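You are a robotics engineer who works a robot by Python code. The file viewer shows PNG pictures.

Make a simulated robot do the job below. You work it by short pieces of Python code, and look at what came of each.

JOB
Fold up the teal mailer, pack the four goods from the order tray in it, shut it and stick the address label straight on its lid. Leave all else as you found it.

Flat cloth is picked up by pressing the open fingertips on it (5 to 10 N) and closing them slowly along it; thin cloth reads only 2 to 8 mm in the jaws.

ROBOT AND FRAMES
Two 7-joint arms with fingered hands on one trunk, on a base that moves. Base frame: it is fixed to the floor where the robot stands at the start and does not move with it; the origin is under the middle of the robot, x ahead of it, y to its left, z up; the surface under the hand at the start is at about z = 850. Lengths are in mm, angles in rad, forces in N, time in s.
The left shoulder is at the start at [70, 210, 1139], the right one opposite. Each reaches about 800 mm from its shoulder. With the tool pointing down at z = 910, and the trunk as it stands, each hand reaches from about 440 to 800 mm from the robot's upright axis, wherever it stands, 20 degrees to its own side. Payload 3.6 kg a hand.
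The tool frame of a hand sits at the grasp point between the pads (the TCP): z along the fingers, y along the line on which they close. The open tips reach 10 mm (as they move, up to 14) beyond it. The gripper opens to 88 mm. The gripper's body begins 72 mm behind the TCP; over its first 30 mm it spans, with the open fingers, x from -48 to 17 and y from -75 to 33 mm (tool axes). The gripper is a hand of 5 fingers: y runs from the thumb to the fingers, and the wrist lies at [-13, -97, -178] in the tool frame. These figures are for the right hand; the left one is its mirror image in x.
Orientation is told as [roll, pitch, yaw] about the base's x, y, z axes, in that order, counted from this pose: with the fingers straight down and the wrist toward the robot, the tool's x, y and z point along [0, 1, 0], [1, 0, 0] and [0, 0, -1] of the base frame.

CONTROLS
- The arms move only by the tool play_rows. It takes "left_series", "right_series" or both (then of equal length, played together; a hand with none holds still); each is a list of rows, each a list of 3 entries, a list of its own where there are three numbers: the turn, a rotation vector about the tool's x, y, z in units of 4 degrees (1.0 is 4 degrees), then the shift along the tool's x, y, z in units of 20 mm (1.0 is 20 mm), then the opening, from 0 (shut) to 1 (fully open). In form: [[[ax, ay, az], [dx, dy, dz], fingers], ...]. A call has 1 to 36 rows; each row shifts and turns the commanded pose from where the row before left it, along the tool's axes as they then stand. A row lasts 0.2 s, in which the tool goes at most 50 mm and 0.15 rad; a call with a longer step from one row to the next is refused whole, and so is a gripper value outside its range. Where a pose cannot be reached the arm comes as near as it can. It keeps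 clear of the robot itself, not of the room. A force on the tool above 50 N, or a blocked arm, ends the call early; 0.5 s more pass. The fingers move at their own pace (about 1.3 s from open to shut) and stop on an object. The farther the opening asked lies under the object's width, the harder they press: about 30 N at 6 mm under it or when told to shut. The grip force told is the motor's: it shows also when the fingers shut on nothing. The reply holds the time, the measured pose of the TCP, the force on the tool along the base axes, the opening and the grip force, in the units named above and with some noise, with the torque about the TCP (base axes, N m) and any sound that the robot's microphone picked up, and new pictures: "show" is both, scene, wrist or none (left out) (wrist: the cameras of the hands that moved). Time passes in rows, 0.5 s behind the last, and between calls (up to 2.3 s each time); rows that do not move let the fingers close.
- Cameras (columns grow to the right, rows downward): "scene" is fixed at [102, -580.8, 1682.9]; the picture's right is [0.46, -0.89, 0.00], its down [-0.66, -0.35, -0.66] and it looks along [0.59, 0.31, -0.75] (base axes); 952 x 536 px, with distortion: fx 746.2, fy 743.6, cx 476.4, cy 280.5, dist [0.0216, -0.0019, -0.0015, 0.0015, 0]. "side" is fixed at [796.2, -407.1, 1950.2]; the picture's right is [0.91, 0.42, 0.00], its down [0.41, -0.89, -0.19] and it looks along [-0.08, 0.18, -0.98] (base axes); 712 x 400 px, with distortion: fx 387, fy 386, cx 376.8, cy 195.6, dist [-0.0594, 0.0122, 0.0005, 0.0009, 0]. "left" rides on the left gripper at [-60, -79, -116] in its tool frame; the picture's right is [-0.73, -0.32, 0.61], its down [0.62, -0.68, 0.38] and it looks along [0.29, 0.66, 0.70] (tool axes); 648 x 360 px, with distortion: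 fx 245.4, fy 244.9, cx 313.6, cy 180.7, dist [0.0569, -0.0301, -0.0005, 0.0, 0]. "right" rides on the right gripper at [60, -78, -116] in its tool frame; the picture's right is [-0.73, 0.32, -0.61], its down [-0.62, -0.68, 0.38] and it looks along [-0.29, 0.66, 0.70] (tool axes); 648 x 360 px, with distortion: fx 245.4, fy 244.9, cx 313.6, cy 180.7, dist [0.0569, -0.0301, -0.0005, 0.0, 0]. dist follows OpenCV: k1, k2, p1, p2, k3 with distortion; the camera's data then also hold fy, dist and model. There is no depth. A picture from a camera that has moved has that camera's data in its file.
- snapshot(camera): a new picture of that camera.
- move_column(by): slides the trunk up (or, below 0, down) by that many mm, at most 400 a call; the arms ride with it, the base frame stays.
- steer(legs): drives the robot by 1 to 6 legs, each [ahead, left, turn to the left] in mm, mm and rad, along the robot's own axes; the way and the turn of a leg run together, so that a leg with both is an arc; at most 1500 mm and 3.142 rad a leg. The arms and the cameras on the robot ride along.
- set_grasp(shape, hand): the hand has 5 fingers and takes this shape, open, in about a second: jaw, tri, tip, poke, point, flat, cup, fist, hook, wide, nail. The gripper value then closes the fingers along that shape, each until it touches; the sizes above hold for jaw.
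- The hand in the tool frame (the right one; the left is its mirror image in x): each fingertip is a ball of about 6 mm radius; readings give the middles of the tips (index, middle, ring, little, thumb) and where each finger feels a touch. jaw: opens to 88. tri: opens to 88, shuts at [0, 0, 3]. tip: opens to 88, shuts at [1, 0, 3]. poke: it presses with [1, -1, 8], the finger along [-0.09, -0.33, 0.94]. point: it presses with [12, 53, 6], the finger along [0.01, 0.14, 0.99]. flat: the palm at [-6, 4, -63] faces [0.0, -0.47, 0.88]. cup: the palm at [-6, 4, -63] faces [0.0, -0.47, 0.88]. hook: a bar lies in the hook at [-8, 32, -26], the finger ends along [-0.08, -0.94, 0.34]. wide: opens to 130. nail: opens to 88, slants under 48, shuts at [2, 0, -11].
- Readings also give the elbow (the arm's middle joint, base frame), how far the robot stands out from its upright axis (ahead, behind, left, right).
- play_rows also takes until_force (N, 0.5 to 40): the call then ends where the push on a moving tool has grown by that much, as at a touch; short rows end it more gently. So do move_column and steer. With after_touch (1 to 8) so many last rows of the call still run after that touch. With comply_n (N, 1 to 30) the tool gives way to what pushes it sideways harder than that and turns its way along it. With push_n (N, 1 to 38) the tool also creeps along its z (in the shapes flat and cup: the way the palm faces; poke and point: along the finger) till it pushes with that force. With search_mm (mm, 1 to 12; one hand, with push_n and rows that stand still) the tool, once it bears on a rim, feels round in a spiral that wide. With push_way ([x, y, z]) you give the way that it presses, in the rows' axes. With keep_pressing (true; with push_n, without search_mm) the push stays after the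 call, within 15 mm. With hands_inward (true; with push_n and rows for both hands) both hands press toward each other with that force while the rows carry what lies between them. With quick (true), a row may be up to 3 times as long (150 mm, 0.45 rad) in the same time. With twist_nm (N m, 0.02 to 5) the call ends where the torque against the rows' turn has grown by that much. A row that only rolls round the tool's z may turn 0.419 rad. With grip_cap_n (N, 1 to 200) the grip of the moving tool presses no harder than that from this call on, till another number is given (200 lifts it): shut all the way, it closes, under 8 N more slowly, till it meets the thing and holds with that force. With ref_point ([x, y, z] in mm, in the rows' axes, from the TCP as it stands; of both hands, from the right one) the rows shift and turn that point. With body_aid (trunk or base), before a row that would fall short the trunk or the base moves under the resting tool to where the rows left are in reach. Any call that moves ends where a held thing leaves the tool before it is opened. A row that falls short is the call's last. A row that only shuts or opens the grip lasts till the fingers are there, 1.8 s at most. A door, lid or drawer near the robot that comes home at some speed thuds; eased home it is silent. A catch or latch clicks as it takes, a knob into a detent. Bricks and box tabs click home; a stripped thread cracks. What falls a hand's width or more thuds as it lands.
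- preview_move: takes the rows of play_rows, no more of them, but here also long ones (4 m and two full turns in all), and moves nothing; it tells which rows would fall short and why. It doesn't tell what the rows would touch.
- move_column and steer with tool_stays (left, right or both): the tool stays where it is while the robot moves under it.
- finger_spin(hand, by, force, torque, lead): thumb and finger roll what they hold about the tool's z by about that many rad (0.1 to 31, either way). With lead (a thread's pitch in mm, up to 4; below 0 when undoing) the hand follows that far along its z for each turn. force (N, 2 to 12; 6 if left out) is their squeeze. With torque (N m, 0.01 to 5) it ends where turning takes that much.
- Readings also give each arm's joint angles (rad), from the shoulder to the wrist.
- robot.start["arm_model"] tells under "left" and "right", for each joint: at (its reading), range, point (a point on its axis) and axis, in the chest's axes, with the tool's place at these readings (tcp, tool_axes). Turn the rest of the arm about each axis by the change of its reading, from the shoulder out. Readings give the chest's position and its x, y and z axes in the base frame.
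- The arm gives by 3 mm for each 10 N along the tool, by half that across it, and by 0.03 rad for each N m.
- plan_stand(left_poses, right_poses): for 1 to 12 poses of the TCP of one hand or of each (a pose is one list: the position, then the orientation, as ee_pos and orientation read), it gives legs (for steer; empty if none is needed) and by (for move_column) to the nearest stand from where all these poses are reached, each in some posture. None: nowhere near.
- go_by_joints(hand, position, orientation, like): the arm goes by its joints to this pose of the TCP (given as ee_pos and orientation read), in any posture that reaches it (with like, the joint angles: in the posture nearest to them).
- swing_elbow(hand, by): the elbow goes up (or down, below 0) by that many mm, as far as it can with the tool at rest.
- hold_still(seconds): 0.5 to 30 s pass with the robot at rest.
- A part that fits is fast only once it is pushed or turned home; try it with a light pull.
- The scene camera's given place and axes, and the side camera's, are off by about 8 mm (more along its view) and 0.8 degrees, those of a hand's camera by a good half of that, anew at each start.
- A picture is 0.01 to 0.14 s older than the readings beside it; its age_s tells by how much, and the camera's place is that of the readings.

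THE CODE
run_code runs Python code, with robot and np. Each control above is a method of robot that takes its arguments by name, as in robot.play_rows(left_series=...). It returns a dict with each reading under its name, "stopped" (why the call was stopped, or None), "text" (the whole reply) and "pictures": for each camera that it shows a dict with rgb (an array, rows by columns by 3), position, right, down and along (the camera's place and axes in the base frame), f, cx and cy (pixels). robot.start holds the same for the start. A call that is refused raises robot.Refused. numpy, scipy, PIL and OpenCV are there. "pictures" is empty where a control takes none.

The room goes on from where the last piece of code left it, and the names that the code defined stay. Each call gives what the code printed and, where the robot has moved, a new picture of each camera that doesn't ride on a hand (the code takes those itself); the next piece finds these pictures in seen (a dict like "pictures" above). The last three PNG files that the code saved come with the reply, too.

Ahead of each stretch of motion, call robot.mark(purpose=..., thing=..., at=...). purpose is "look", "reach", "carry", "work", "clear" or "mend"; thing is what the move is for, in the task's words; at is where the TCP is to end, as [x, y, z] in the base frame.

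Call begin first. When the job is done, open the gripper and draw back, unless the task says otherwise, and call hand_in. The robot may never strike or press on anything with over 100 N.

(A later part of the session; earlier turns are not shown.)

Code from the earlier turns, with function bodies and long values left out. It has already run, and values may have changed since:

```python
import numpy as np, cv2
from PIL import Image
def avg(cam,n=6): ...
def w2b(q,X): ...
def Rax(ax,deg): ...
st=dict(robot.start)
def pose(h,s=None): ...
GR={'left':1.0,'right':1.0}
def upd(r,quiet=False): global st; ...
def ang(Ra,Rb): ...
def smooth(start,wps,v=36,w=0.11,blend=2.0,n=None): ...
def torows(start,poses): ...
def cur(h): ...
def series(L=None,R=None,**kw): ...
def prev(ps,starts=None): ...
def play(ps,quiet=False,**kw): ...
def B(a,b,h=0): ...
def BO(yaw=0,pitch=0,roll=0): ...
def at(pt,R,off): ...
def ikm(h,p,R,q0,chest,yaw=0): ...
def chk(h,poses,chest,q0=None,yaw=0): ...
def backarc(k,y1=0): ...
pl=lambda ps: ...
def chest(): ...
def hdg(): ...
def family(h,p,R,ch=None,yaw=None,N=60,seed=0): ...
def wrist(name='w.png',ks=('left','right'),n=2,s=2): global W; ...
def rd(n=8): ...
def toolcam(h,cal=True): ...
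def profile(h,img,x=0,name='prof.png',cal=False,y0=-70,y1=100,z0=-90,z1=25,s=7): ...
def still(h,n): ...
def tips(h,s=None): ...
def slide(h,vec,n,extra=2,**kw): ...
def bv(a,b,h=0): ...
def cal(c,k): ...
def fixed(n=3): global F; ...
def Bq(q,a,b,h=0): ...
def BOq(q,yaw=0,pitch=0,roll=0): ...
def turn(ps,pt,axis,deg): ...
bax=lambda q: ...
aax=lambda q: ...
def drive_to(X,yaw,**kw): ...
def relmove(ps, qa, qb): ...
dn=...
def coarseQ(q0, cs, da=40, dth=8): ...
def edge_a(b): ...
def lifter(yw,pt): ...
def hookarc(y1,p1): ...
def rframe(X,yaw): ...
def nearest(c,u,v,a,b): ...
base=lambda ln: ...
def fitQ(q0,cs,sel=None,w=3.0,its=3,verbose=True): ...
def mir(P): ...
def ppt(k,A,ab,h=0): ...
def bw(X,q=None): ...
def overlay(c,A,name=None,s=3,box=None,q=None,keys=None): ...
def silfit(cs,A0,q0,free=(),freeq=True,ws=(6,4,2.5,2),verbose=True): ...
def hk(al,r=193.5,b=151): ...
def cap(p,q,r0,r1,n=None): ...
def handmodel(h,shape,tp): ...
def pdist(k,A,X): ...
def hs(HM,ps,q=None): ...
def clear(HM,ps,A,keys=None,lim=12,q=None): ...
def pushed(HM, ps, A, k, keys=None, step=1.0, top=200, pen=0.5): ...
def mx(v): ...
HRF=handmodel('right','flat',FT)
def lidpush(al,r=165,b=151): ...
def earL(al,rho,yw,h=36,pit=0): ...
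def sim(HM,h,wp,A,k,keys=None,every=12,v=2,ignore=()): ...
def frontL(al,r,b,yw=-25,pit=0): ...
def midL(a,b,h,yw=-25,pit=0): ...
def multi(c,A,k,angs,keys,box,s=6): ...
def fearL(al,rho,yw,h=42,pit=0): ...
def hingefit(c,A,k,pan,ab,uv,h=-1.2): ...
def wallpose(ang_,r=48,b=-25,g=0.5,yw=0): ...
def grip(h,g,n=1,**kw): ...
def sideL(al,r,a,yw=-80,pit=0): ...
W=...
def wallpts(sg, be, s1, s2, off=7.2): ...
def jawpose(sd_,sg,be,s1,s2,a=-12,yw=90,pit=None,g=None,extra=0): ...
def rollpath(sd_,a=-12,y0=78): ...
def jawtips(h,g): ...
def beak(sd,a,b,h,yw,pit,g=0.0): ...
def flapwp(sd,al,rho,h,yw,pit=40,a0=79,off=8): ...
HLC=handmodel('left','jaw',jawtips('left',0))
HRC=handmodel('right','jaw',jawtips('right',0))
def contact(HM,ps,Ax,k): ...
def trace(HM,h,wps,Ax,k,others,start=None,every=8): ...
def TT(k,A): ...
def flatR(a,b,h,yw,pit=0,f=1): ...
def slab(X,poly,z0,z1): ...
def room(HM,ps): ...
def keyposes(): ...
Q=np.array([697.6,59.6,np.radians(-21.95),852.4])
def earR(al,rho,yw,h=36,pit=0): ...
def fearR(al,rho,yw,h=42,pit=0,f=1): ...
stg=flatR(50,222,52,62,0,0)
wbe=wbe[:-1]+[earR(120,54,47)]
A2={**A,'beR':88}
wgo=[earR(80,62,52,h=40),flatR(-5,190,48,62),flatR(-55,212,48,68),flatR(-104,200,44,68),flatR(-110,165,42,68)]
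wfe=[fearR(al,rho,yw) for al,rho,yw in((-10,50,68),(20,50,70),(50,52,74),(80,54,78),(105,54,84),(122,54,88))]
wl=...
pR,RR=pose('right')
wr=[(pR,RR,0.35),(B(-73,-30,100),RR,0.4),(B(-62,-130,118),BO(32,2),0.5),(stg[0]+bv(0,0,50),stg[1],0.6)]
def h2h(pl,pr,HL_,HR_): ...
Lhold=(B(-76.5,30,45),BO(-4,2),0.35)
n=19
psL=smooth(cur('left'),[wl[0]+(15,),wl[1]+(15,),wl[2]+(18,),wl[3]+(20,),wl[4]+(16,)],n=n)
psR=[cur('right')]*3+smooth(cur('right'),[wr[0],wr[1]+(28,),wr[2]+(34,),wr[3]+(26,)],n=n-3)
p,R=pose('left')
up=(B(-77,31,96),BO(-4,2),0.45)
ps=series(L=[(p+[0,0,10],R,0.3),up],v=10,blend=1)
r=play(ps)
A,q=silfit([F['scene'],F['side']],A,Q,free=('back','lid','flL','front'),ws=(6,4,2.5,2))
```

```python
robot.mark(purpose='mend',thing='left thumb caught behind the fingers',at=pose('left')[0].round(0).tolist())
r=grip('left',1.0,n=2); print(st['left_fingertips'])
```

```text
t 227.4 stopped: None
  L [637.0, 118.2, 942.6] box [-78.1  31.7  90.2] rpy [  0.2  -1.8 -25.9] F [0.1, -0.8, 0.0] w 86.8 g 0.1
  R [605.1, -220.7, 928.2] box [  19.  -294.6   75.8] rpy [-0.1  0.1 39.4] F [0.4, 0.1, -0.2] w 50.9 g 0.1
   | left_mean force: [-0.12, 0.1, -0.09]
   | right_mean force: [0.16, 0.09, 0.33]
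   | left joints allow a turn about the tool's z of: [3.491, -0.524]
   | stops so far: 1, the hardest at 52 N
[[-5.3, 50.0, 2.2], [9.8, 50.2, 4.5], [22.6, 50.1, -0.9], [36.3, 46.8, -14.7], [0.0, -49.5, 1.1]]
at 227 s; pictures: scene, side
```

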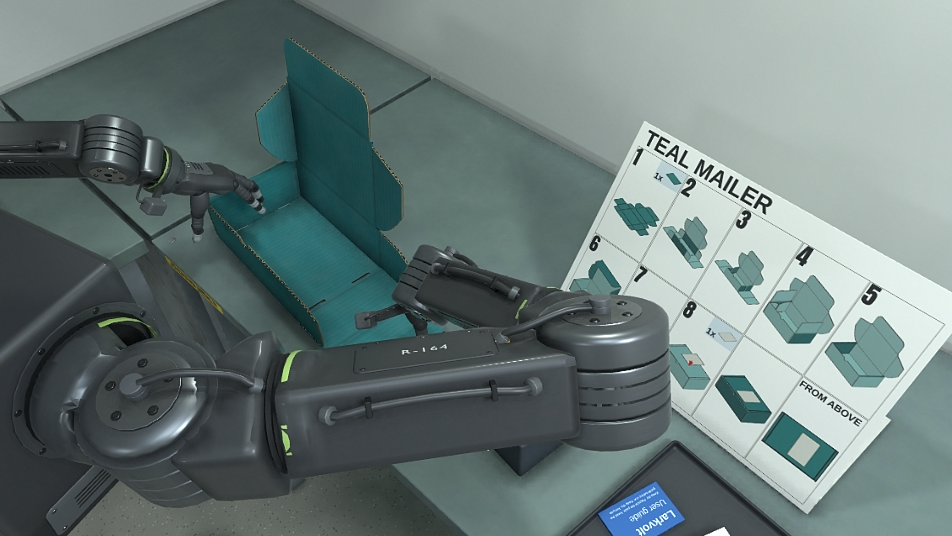

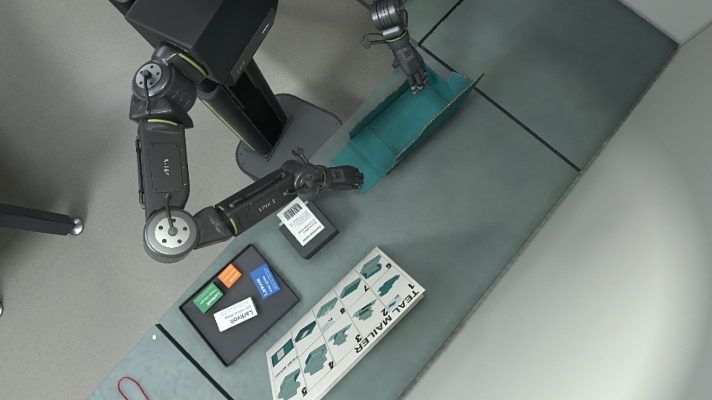

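```python
fixed(); W['right']=avg('right',3); W['left']=avg('left',3); WR=cal(W['right'],'right'); WL=cal(W['left'],'left')
A.update(back=86,lid=-2,front=89.5)
A,q=silfit([F['scene'],F['side']],A,q,free=('lid',),ws=(4,2.5,2))
A_,q_=silfit([F['scene'],F['side'],WL,WR],A,q,free=('lid','back','front'),ws=(6,4,2.5,2))
overlay(F['scene'],A,'a.png',s=3,q=q)
Image.fromarray(np.vstack([overlay(c,A,s=2,q=q,box=(0,0,648,360)) for c in(WL,WR)])).save('c.png')
```

```text
[285, 335] pts, mad 0.50 [694.6  61.2] -21.4 {'lid': -1.9}
[276, 444, 75, 52] pts, mad 0.49 [693.3  62.1] -21.11 {'lid': 5.7, 'back': 80.2, 'front': 91.9}
at 227 s; pictures: a.png, c.png
```

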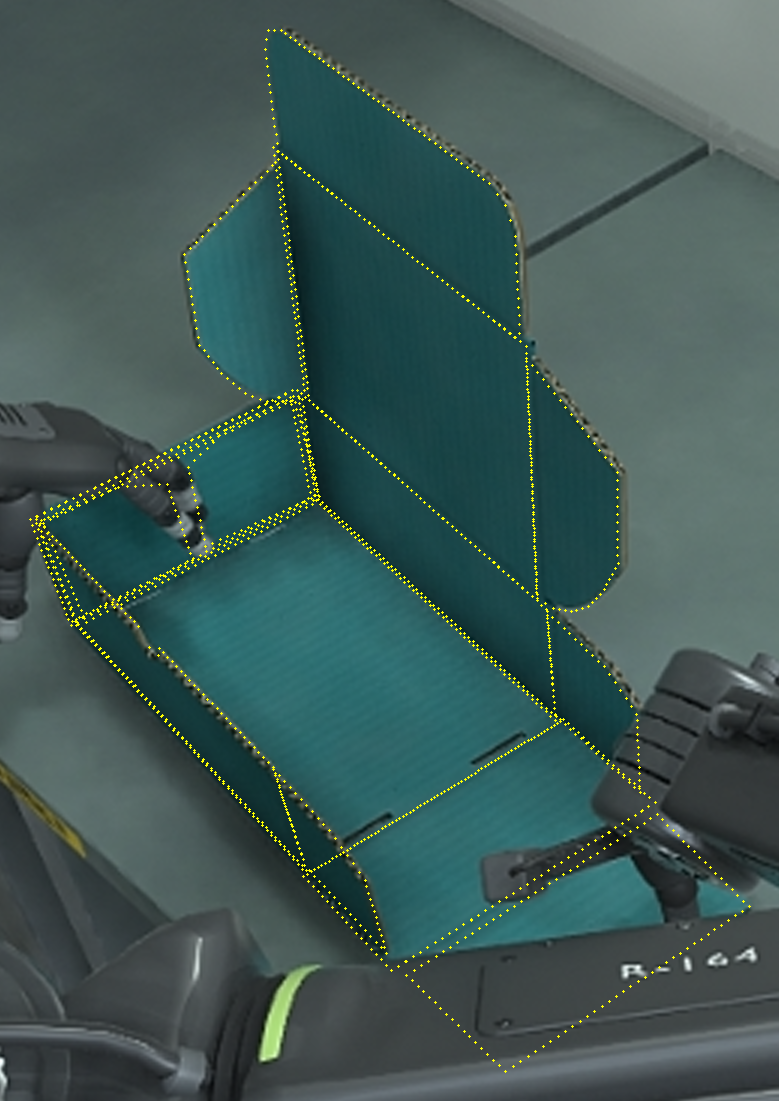

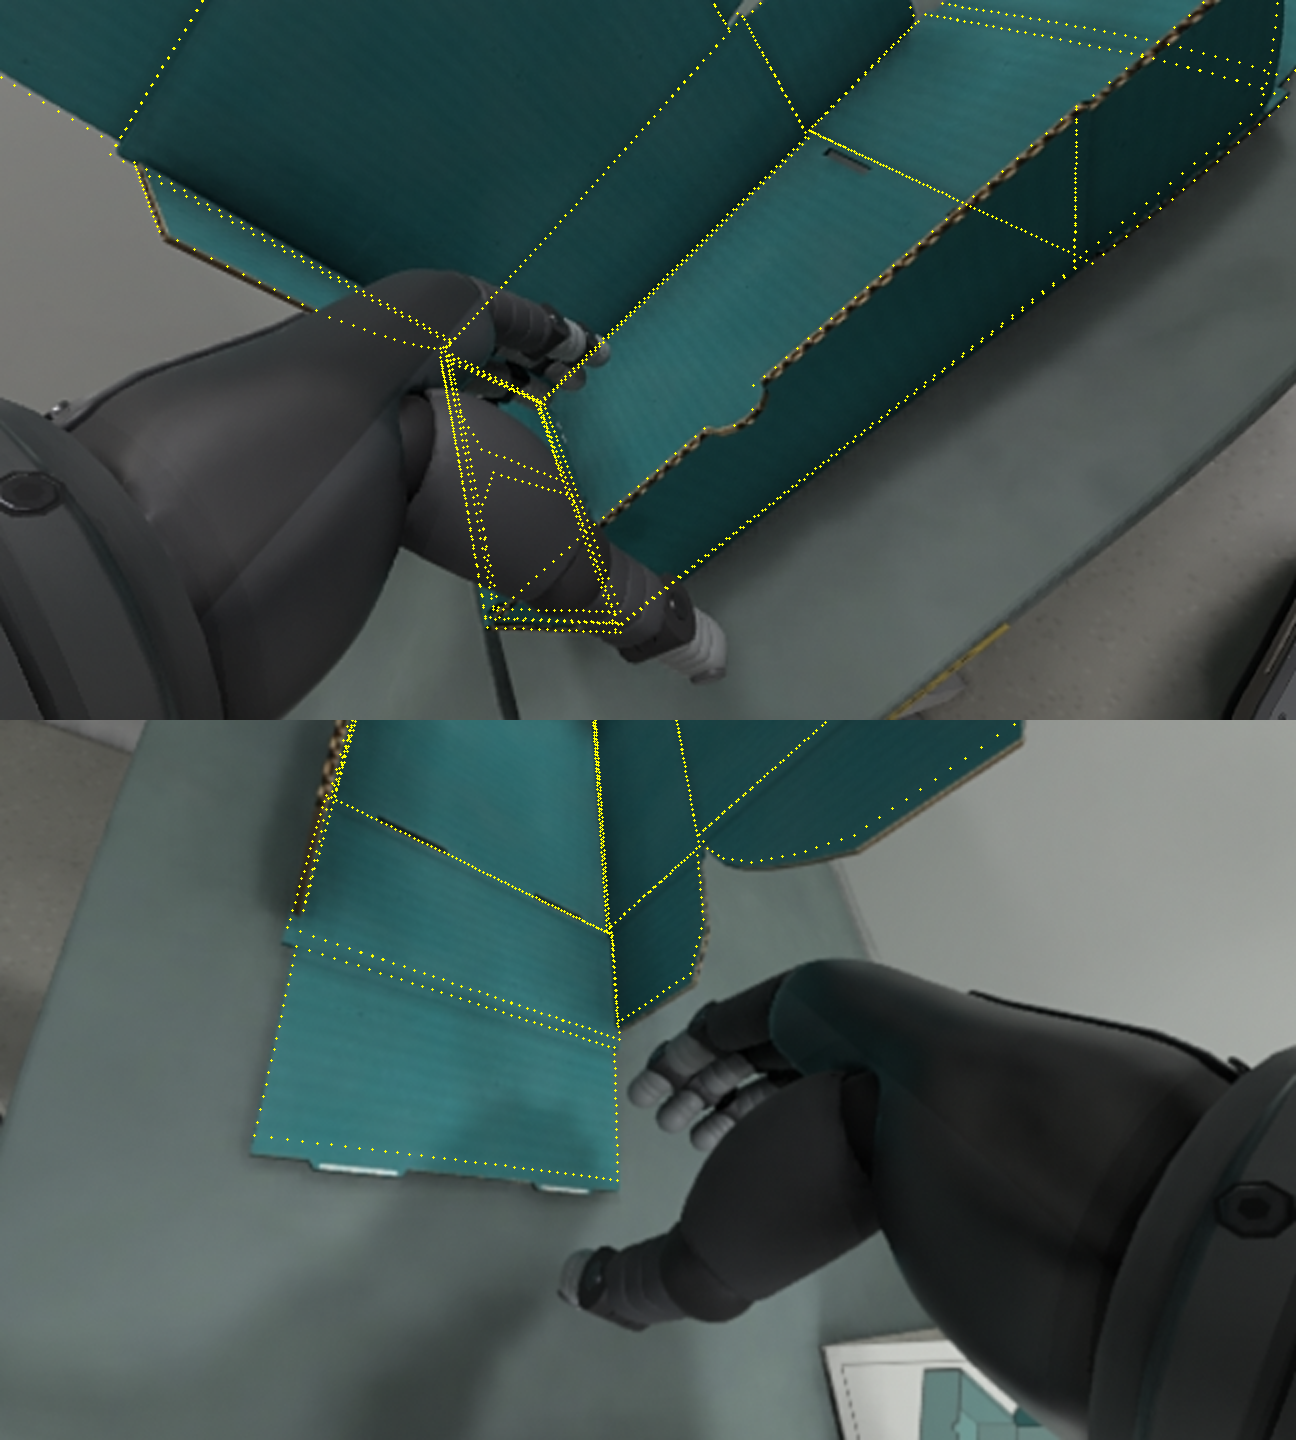

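```python
Q=q.copy(); Q[:2]+=bv(0,-1.5)[:2]; A.update(back=85.5,lid=-1.5)
Lhold=(B(-76.5,30,46),BO(-4,2),0.3)
ps=series(L=[(B(-77,30,64),BO(-4,2),0.6),Lhold],v=16,blend=1); ps['left']+=[(Lhold[0],Lhold[1],0.0)]*5
robot.mark(purpose='reach',thing='front wall of the teal mailer',at=Lhold[0].round(0).tolist())
r=play(ps,grip_cap_n=26)
if not r['stopped']:
    r=upd(robot.play_rows(left_series=still('left',4),push_n=13,push_way=dn('left'),keep_pressing=True))
    robot.mark(purpose='reach',thing='right back ear of the teal mailer',at=pose('right')[0].round(0).tolist())
    r=upd(robot.set_grasp(shape='flat',hand='right')); GR['right']=1.0
    print(tips('right').round(0))
    fixed(); A,q=silfit([F['scene'],F['side']],A,Q,free=('lid',),ws=(4,2.5,2))
```

```text
t 231.3 stopped: None
  L [633.1, 117.9, 899.0] box [-77.9  31.9  46.6] rpy [ -0.2  -2.1 -25.7] F [0.5, -1.0, -0.7] w 0.0 g 26.5
  R [605.0, -220.8, 928.2] box [  19.5 -293.7   75.8] rpy [-0.1  0.1 39.4] F [-0.6, 0.7, -0.5] w 50.9 g 0.1
   | left_mean force: [-0.37, -0.4, 0.06]
   | left_touch: [[-4.2, 2.2, 1.7], [11.3, -1.0, 3.3], [22.8, -2.0, 0.4], [35.2, -3.0, -10.8], [0.4, -2.1, 0.6]]
   | right_mean force: [-0.06, -0.12, -0.07]
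   | left joints allow a turn about the tool's z of: [3.665, -0.524]
   | stops so far: 1, the hardest at 52 N
t 232.4 stopped: None
  L [632.2, 117.9, 896.7] box [-78.8  31.6  44.3] rpy [ -0.1  -2.3 -25.8] F [0.3, 1.0, 13.7] w 0.0 g 25.9
  R [605.4, -222.6, 927.4] box [  20.5 -295.2   75. ] rpy [-0.1  0.1 39.4] F [-0.3, -0.2, -0.7] w 50.9 g 0.1
   | left_mean force: [0.27, 1.69, 9.77]
   | left_still pressing with: 13
   | left_touch: [[-4.8, 1.4, 1.5], [7.6, 0.5, 2.1], [22.0, -1.6, -0.3], [36.0, -4.1, -9.9], [-0.7, -2.1, 1.2]]
   | right_mean force: [0.12, 0.5, 0.08]
   | left joints allow a turn about the tool's z of: [3.665, -0.524]
   | stops so far: 1, the hardest at 52 N
t 233.3 stopped: None
  L [632.1, 117.8, 896.8] box [-78.8  31.4  44.4] rpy [ -0.1  -2.3 -25.8] F [0.5, 0.5, 12.1] w 0.0 g 26.1
  R [605.5, -222.8, 927.6] box [  20.7 -295.4   75.2] rpy [-0.1  0.1 39.4] F [1.3, 0.0, -0.7] w 80.6 g 0.1
   | left_still pressing with: 13
   | left_touch: [[-5.4, 1.8, 1.7], [7.6, 0.0, 3.2], [21.9, -2.3, 0.2], [34.6, -4.2, -9.8], [-0.5, -1.8, 1.2]]
   | stops so far: 1, the hardest at 52 N
[[  50. -224.   91.]
 [  69. -228.   86.]
 [  81. -241.   90.]
 [  90. -265.  104.]
 [   9. -239.  113.]]
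[237, 304] pts, mad 0.54 [694.8  66.9] -17.73 {'lid': -1.1}
at 233 s; pictures: scene, side
```

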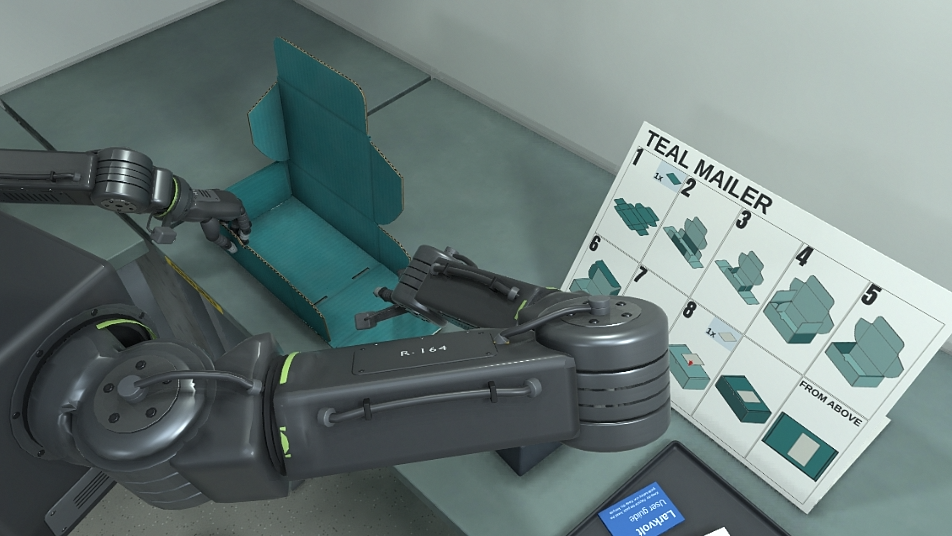

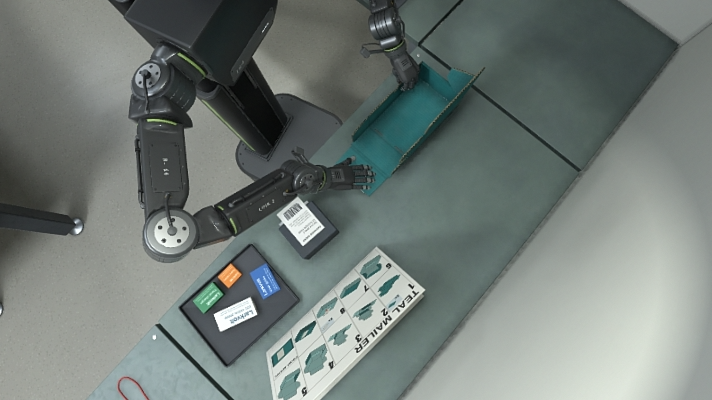

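```python
A,q=silfit([F['scene'],F['side']],A,q,free=('lid',),ws=(6,4,2.5,2,2))
W['right']=avg('right',3); WR=cal(W['right'],'right')
A_,q_=silfit([WR],A,q,free=(),ws=(8,6,4,2.5,2))
Q=q.copy(); Q[:2]+=bv(0,-1.5)[:2]
overlay(F['side'],A,'b.png',s=6); overlay(WR,A,'c.png',s=2,box=(0,0,648,360))
wbe=[flatR(74,212,52,62,0,0),flatR(96,202,40,62,0,0),flatR(105,166,36,62,0,0),earR(-10,48,62),earR(20,50,62),earR(50,52,60),earR(80,54,57),earR(105,54,52),earR(120,54,47)]
Ax=trace(HRF,'right',wbe,A,'beR',['back','lid','flR','feR','sideR','inR','base','front'],every=16)
print([room(HRF,w)['label'] for w in wbe])
ps=series(R=[w+(28,) for w in wbe[:3]]+[w+(20,) for w in wbe[3:]],blend=1.5); print(len(ps['right'])); r=prev(ps)
```

```text
[237, 298] pts, mad 0.56 [694.6  66.7] -17.6 {'lid': -1.1}
[115] pts, mad 0.41 [689.6  62.7] -16.6 {}
    80 [  49. -237.   14.] 16.0 ('index', array([  67., -187.,   51.]), -0.4)
    96 [  19. -231.   14.] 45.0 ('index', array([  49., -155.,   36.]), 0.3)
    112 [  -4. -209.   14.] 75.0 ('index', array([  29., -136.,   36.]), 0.4)
    128 [ -16. -180.   14.] 103.0 ('index', array([  23., -109.,   36.]), 0.3)
    144 [ -18. -153.   14.] 133.0 ('middle', array([ 48., -95.,  29.]), -0.3)
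  final 133.0 {}
[('flange', 71), ('flange', 73), ('wrist', 90), ('wrist', 91), ('wrist', 90), ('wrist', 99), ('wrist', 117), ('wrist', 141), ('wrist', 159)]
14
preview: every row is in reach
right fingertips at the last pose, as now bent (base frame): [[692.0, -26.0, 884.0], [707.0, -39.0, 878.0], [710.0, -58.0, 882.0], [705.0, -81.0, 895.0], [649.0, -18.0, 905.0]]
at 233 s; pictures: scene, side, b.png, c.png
```

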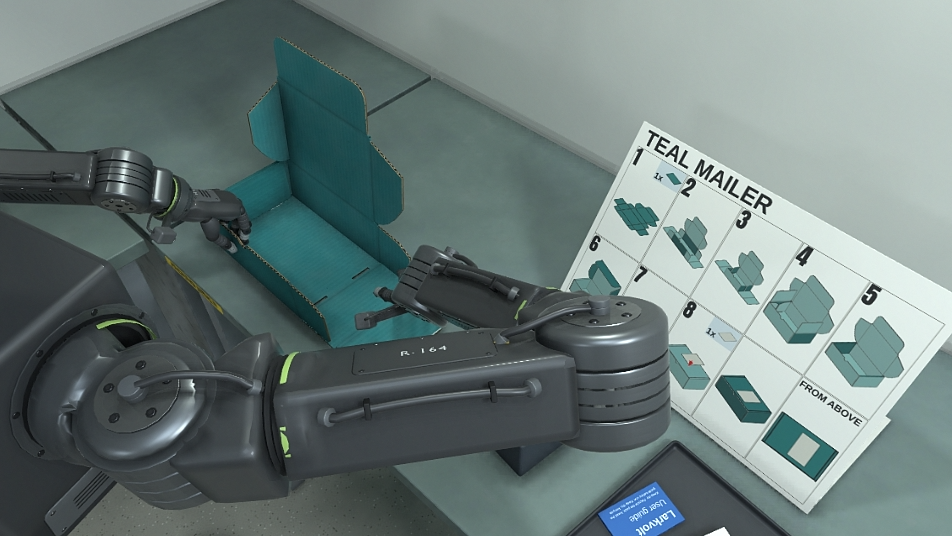

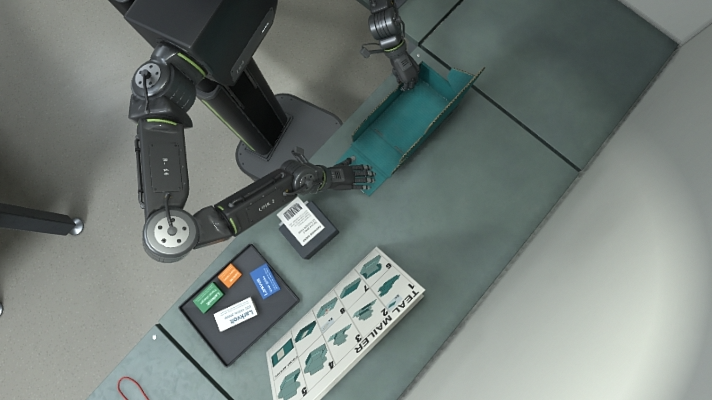

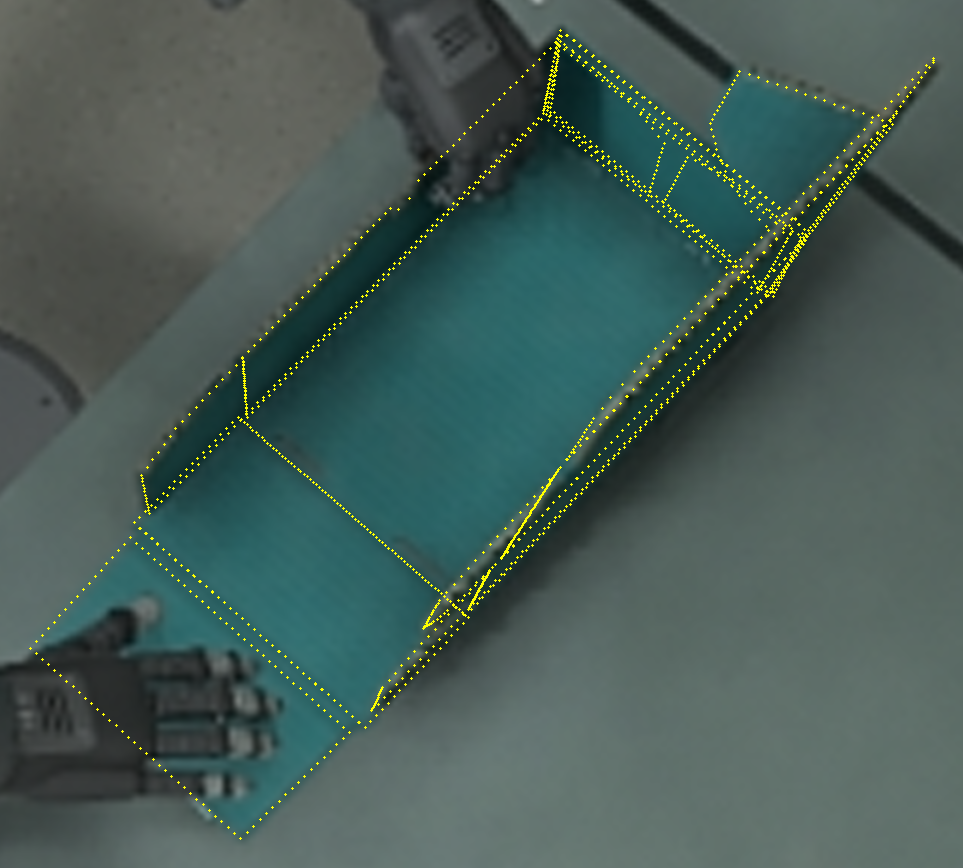

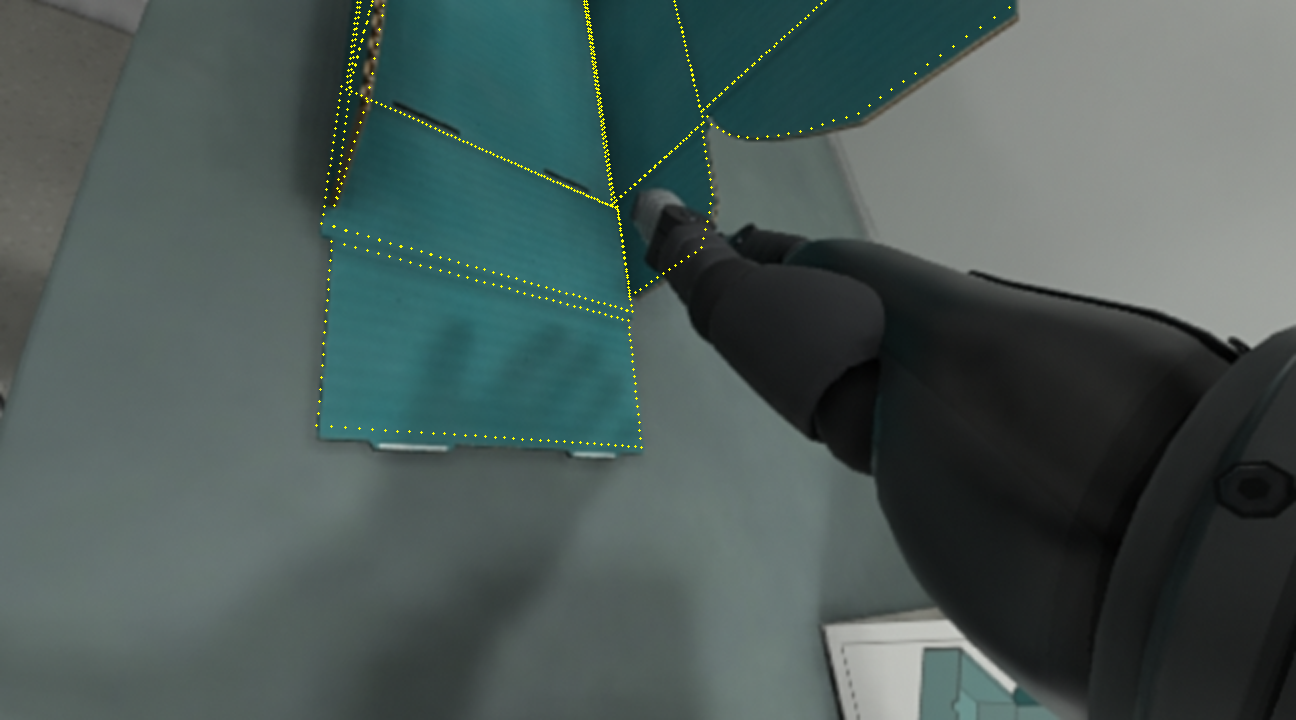

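```python
Q[:2]+=bv(0,-2)[:2]
wbe=[flatR(74,212,52,62,0,0),flatR(96,202,40,62,0,0),flatR(105,166,36,62,0,0),earR(-10,48,62),earR(20,50,62),earR(50,52,60),earR(80,54,57),earR(105,54,52),earR(119,54,47)]
ps=series(R=[w+(28,) for w in wbe[:3]]+[w+(20,) for w in wbe[3:]],blend=1.5)
robot.mark(purpose='work',thing='right back ear of the teal mailer',at=wbe[-1][0].round(0).tolist())
r=play(ps)
fixed(2); A1={**A,'beR':130}
A1,q=silfit([F['scene'],F['side']],A1,Q,free=('lid',),ws=(4,2.5,2))
overlay(F['side'],A1,'b.png',s=6,q=q)
W['left']=avg('left',2); overlay(cal(W['left'],'left'),A1,'c.png',s=2,q=q,box=(0,0,648,360))
```

```text
t 236.7 stopped: None
  L [632.4, 117.8, 896.3] box [-74.8  33.4  43.9] rpy [ -0.2  -2.1 -25.7] F [0.8, 0.1, 12.0] w 0.0 g 25.9
  R [627.6, -76.2, 867.4] box [ -20.7 -153.    15. ] rpy [ 0.4  0.2 29.3] F [-1.3, -1.6, -0.6] w 0.0 g 0.0
   | left_still pressing with: 13
   | left_touch: [[-5.3, 2.3, 2.0], [9.0, -0.6, 2.8], [23.3, -1.5, 0.7], [35.4, -3.2, -11.2], [0.7, -2.7, 2.0]]
   | right_touch: [-, [-6.4, 94.9, -13.7], -, -, -]
   | right joints allow a turn about the tool's z of: [0.524, -0.698]
   | stops so far: 1, the hardest at 52 N
[219, 308] pts, mad 0.42 [695.1  65.9] -17.5 {'lid': -0.7}
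at 237 s; pictures: scene, side, b.png, c.png
```

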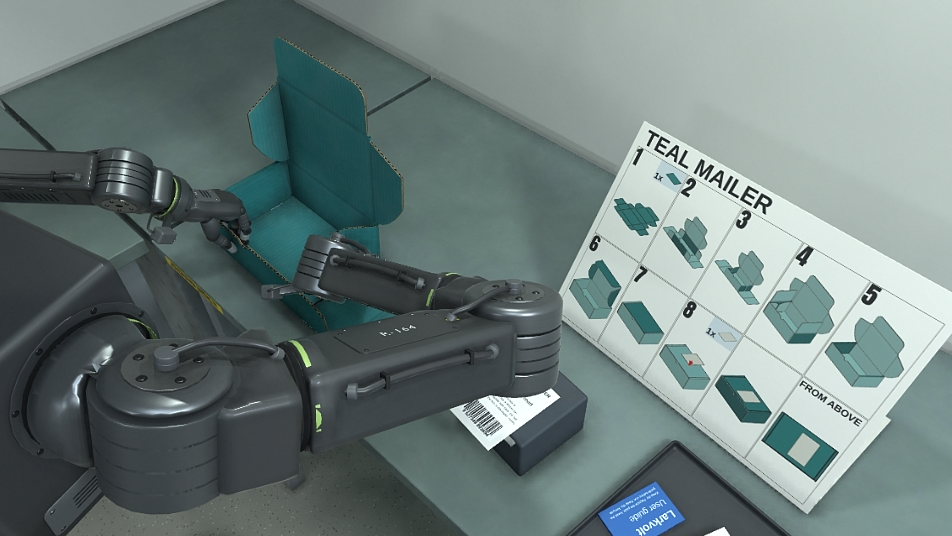

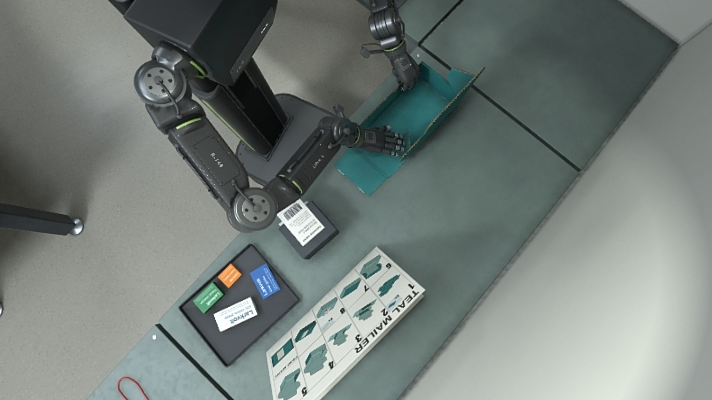

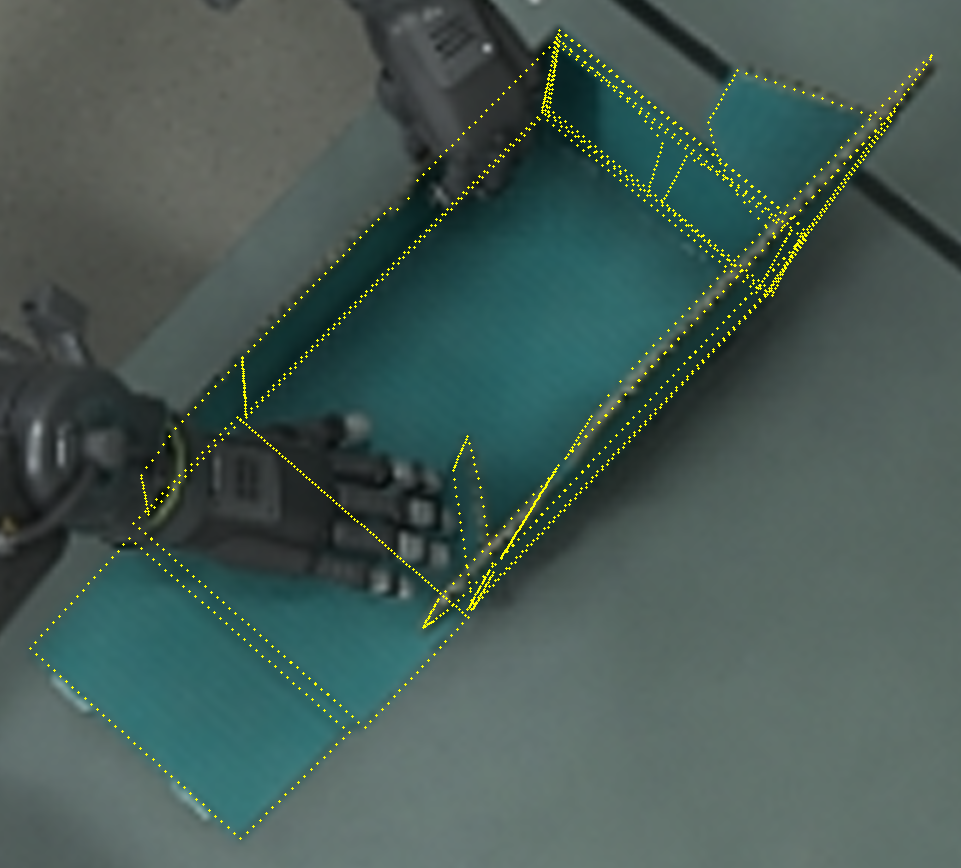

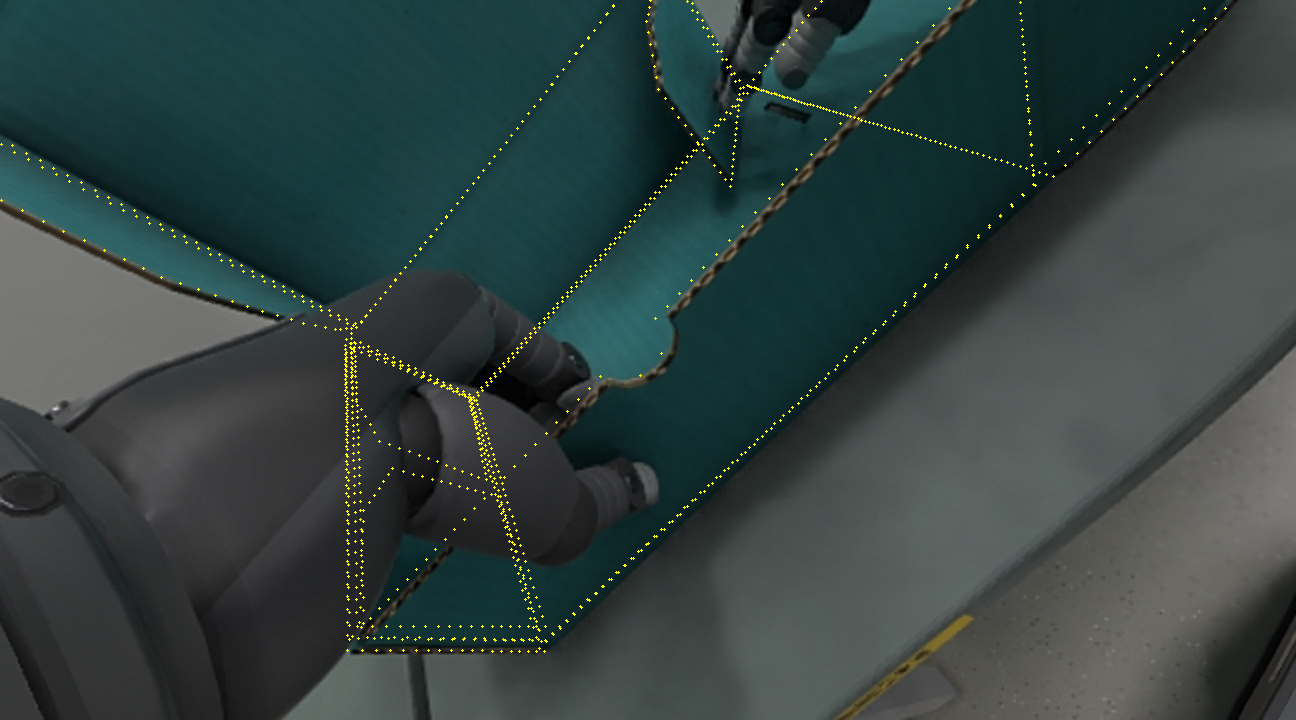

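```python
A['beR']=88
wgo=[earR(80,62,52,h=40),flatR(-5,190,48,62),flatR(-55,214,48,68),flatR(-104,203,44,70),flatR(-111,168,42,70)]
wfe=[fearR(al,rho,yw) for al,rho,yw in((-10,50,70),(20,50,70),(50,52,73),(80,54,76),(105,55,78),(119,55,79))]
Ax=trace(HRF,'right',wgo[1:]+wfe,A,'feR',['back','lid','flR','sideR','inR','base','front','beR'],start=wgo[0],every=14)
print([room(HRF,w)['label'][1] for w in wgo+wfe], h2h(cur('left'),wfe[-1],HLC,HRF))
ps=series(R=[w+(34,) for w in wgo]+[w+(21,) for w in wfe],blend=1.5); print(len(ps['right'])); r=prev(ps)
```

```text
112 [-138. -245.   27.] 0.0 ('ring', array([ -86., -178.,   46.]), 1.9)
    126 [-111. -241.   27.] 24.0 ('ring', array([ -58., -175.,   46.]), 0.3)
    140 [ -84. -234.   27.] 46.0 ('ring', array([ -33., -165.,   46.]), -0.5)
    154 [ -63. -216.   27.] 74.0 ('middle', array([ -32., -135.,   42.]), -0.2)
    168 [ -53. -191.   27.] 110.0 ('index', array([ -46., -111.,   49.]), -0.3)
  final 144.0 {'beR': ('index', 1.5, 0), 'front': ('thumb', 11.3, 181)}
[123, 84, 72, 97, 122, 113, 104, 101, 112, 127, 135] 105
16
preview: every row is in reach
right fingertips at the last pose, as now bent (base frame): [[619.0, -7.0, 900.0], [639.0, -9.0, 894.0], [652.0, -23.0, 900.0], [659.0, -49.0, 910.0], [582.0, -24.0, 919.0]]
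at 237 s; pictures: scene, side
```

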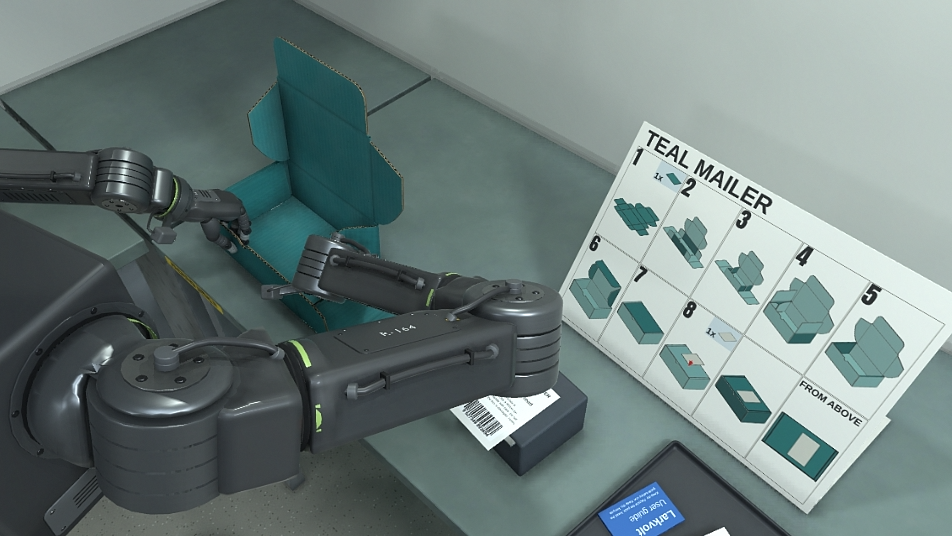

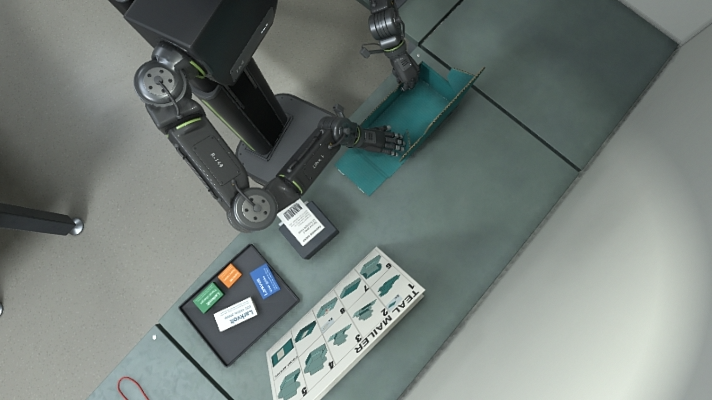

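```python
wfe[-1]=fearR(114,56,79)
print(pushed(HRF,wfe[-1],{**A,'feR':115},'feR')['feR'])
ps=series(R=[w+(34,) for w in wgo]+[w+(21,) for w in wfe],blend=1.5)
robot.mark(purpose='work',thing='right front ear of the teal mailer',at=wfe[-1][0].round(0).tolist())
r=play(ps)
fixed(2); A1={**A,'feR':132}
A1,q=silfit([F['scene'],F['side']],A1,Q,free=('lid',),ws=(4,2.5,2))
overlay(F['side'],A1,'b.png',s=6,q=q)
W['left']=avg('left',2); overlay(cal(W['left'],'left'),A1,'c.png',s=2,q=q,box=(0,0,648,360))
```

```text
136.0
t 240.6 stopped: None
  L [632.6, 117.5, 896.2] box [-74.5  33.1  43.8] rpy [ -0.1  -2.2 -25.8] F [-0.2, 1.1, 13.2] w 0.0 g 26.6
  R [590.2, -88.5, 880.1] box [ -52.6 -176.    27.7] rpy [ 0.   0.1 61.6] F [-0.4, -1.2, -0.6] w 80.5 g 0.1
   | left_still pressing with: 13
   | left_touch: [[-5.1, 0.0, 2.4], [8.8, -0.6, 2.7], [22.1, -1.8, 0.5], [35.7, -4.3, -10.7], [-0.2, -1.2, 1.8]]
   | right_touch: [[12.7, 86.4, -18.1], -, -, -, -]
   | right joints allow a turn about the tool's z of: [2.443, -0.175]
   | stops so far: 1, the hardest at 52 N
[203, 278] pts, mad 0.56 [694.1  66.3] -17.56 {'lid': -1.1}
at 241 s; pictures: scene, side, b.png, c.png
```

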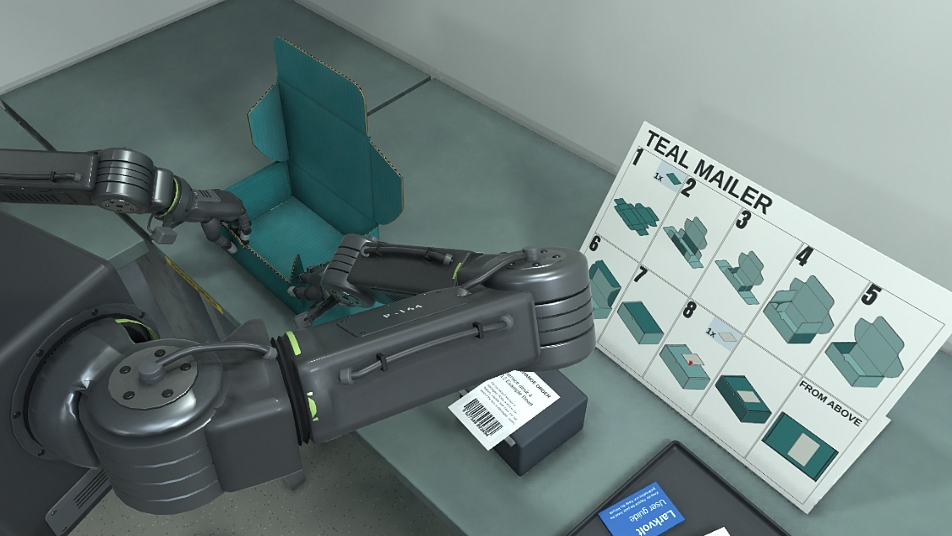

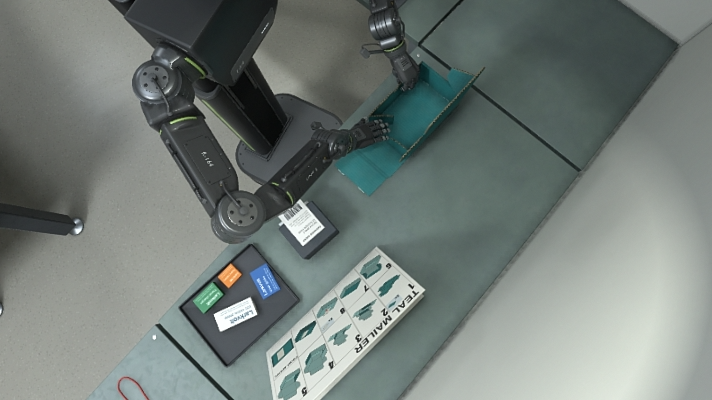

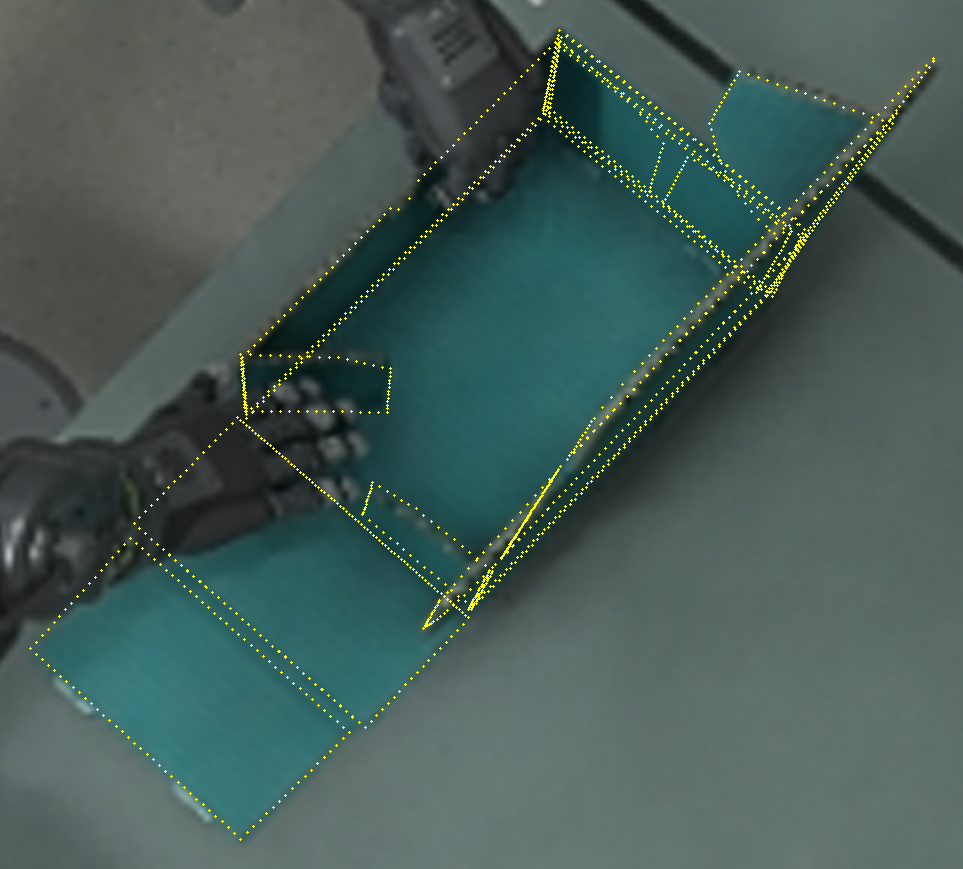

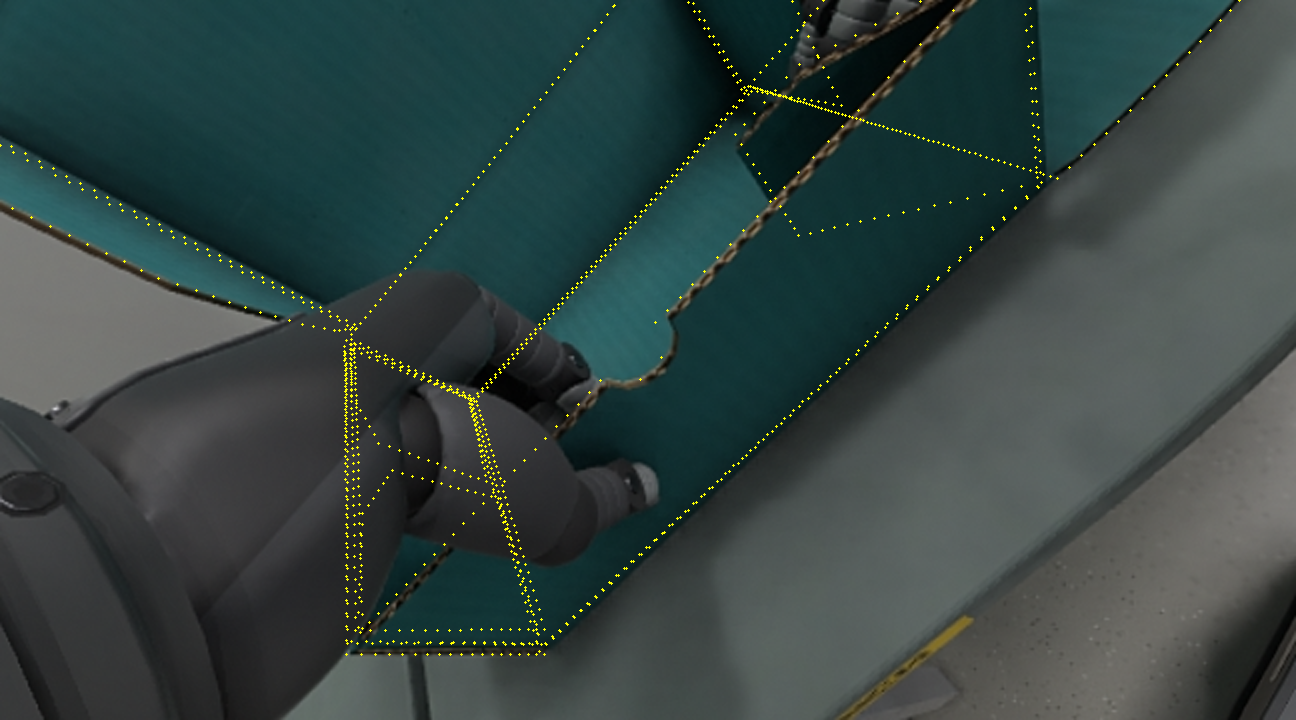

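```python
A['feR']=88
def TT(k,A):
    R,t=TTb(k,A)
    for key,ax,c,sg in(('tf','y',(-77.2,0,-2.4),-1),('tb','y',(77.2,0,-2.4),1)):
        if A.get(key,0):
            Rr=Rax(ax,sg*A[key]); c=np.array(c); R=Rr@R; t=c+Rr@(t-c)
    return R,t
TIP=17
pL0=cur('left')
tipL=[turn(pL0,B(77.2,0,-2.4),bax(Q),d) for d in (6,12,TIP)]
tipL=[(p+[0,0,4],R,g) for p,R,g in tipL]
pre=flatR(-46,294,8,62); ins=flatR(-46,252,7,62)
wr=[fearR(85,70,76,h=48),flatR(-48,230,72,68),flatR(-46,296,58,62),pre]
At={**A,'tb':TIP}
print(ppt('inR',At,[(-71,-276),(-40,-276),(0,-276)],-2.4).round(0))
for w in wr+[ins]: print(room(HRF,w),clear(HRF,w,At))
print(chk('right',wr+[ins],chest(),yaw=hdg()))
n=15
psR=smooth(cur('right'),[w+(26,) for w in wr[:3]]+[pre+(16,)],n=n)
psL=[pL0]*8+smooth(pL0,tipL,n=n-8)
for l,r_ in zip(psL,psR):
    tb=np.degrees(ang(l[1],pL0[1])); print(round(tb),clear(HRF,r_,{**A,'tb':tb},lim=15),room(HRF,r_)['label'],end=' | ')
ps={'left':psL,'right':psR}; r=prev(ps)
```

```text
[[ -65. -276.   41.]
 [ -35. -276.   32.]
 [   3. -276.   20.]]
{'disp': ('wrist', 113), 'label': ('wrist', 119), 'table': ('middle', 44)} {'feR': ('middle', -3.1)}
{'disp': ('palm', 92), 'label': ('flange', 83), 'table': ('middle', 68)} {}
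{'disp': ('little', 42), 'label': ('palm', 40), 'table': ('middle', 54)} {}
{'disp': ('palm', 32), 'label': ('palm', 10), 'table': ('middle', 4)} {}
{'disp': ('palm', 54), 'label': ('flange', 30), 'table': ('middle', 3)} {'inR': ('ring', 5.5)}
0.49 0.13 0.10 0.23 0.24
0 {'front': ('thumb', 13.8), 'feR': ('index', -7.1), 'beR': ('little', 4.7)} ('wrist', 130) | 0 {'feR': ('middle', -7.0), 'beR': ('ring', 3.8)} ('wrist', 122) | 0 {'feR': ('middle', 9.8)} ('wrist', 113) | 0 {} ('wrist', 106) | 0 {} ('flange', 96) | 0 {} ('flange', 87) | 0 {} ('flange', 82) | 0 {} ('flange', 78) | 1 {} ('palm', 65) | 3 {} ('palm', 48) | 7 {} ('palm', 35) | 10 {} ('palm', 24) | 14 {'inR': ('index', 9.3)} ('palm', 16) | 16 {} ('palm', 12) | 17 {} ('palm', 10) | preview: every row is in reach
left fingertips at the last pose, as now bent (base frame): [[653.0, 106.0, 934.0], [658.0, 120.0, 933.0], [663.0, 132.0, 936.0], [670.0, 143.0, 946.0], [646.0, 114.0, 937.0]]
right fingertips at the last pose, as now bent (base frame): [[544.0, -194.0, 865.0], [563.0, -201.0, 862.0], [571.0, -219.0, 866.0], [571.0, -246.0, 876.0], [504.0, -199.0, 885.0]]
at 241 s; pictures: scene, side
```

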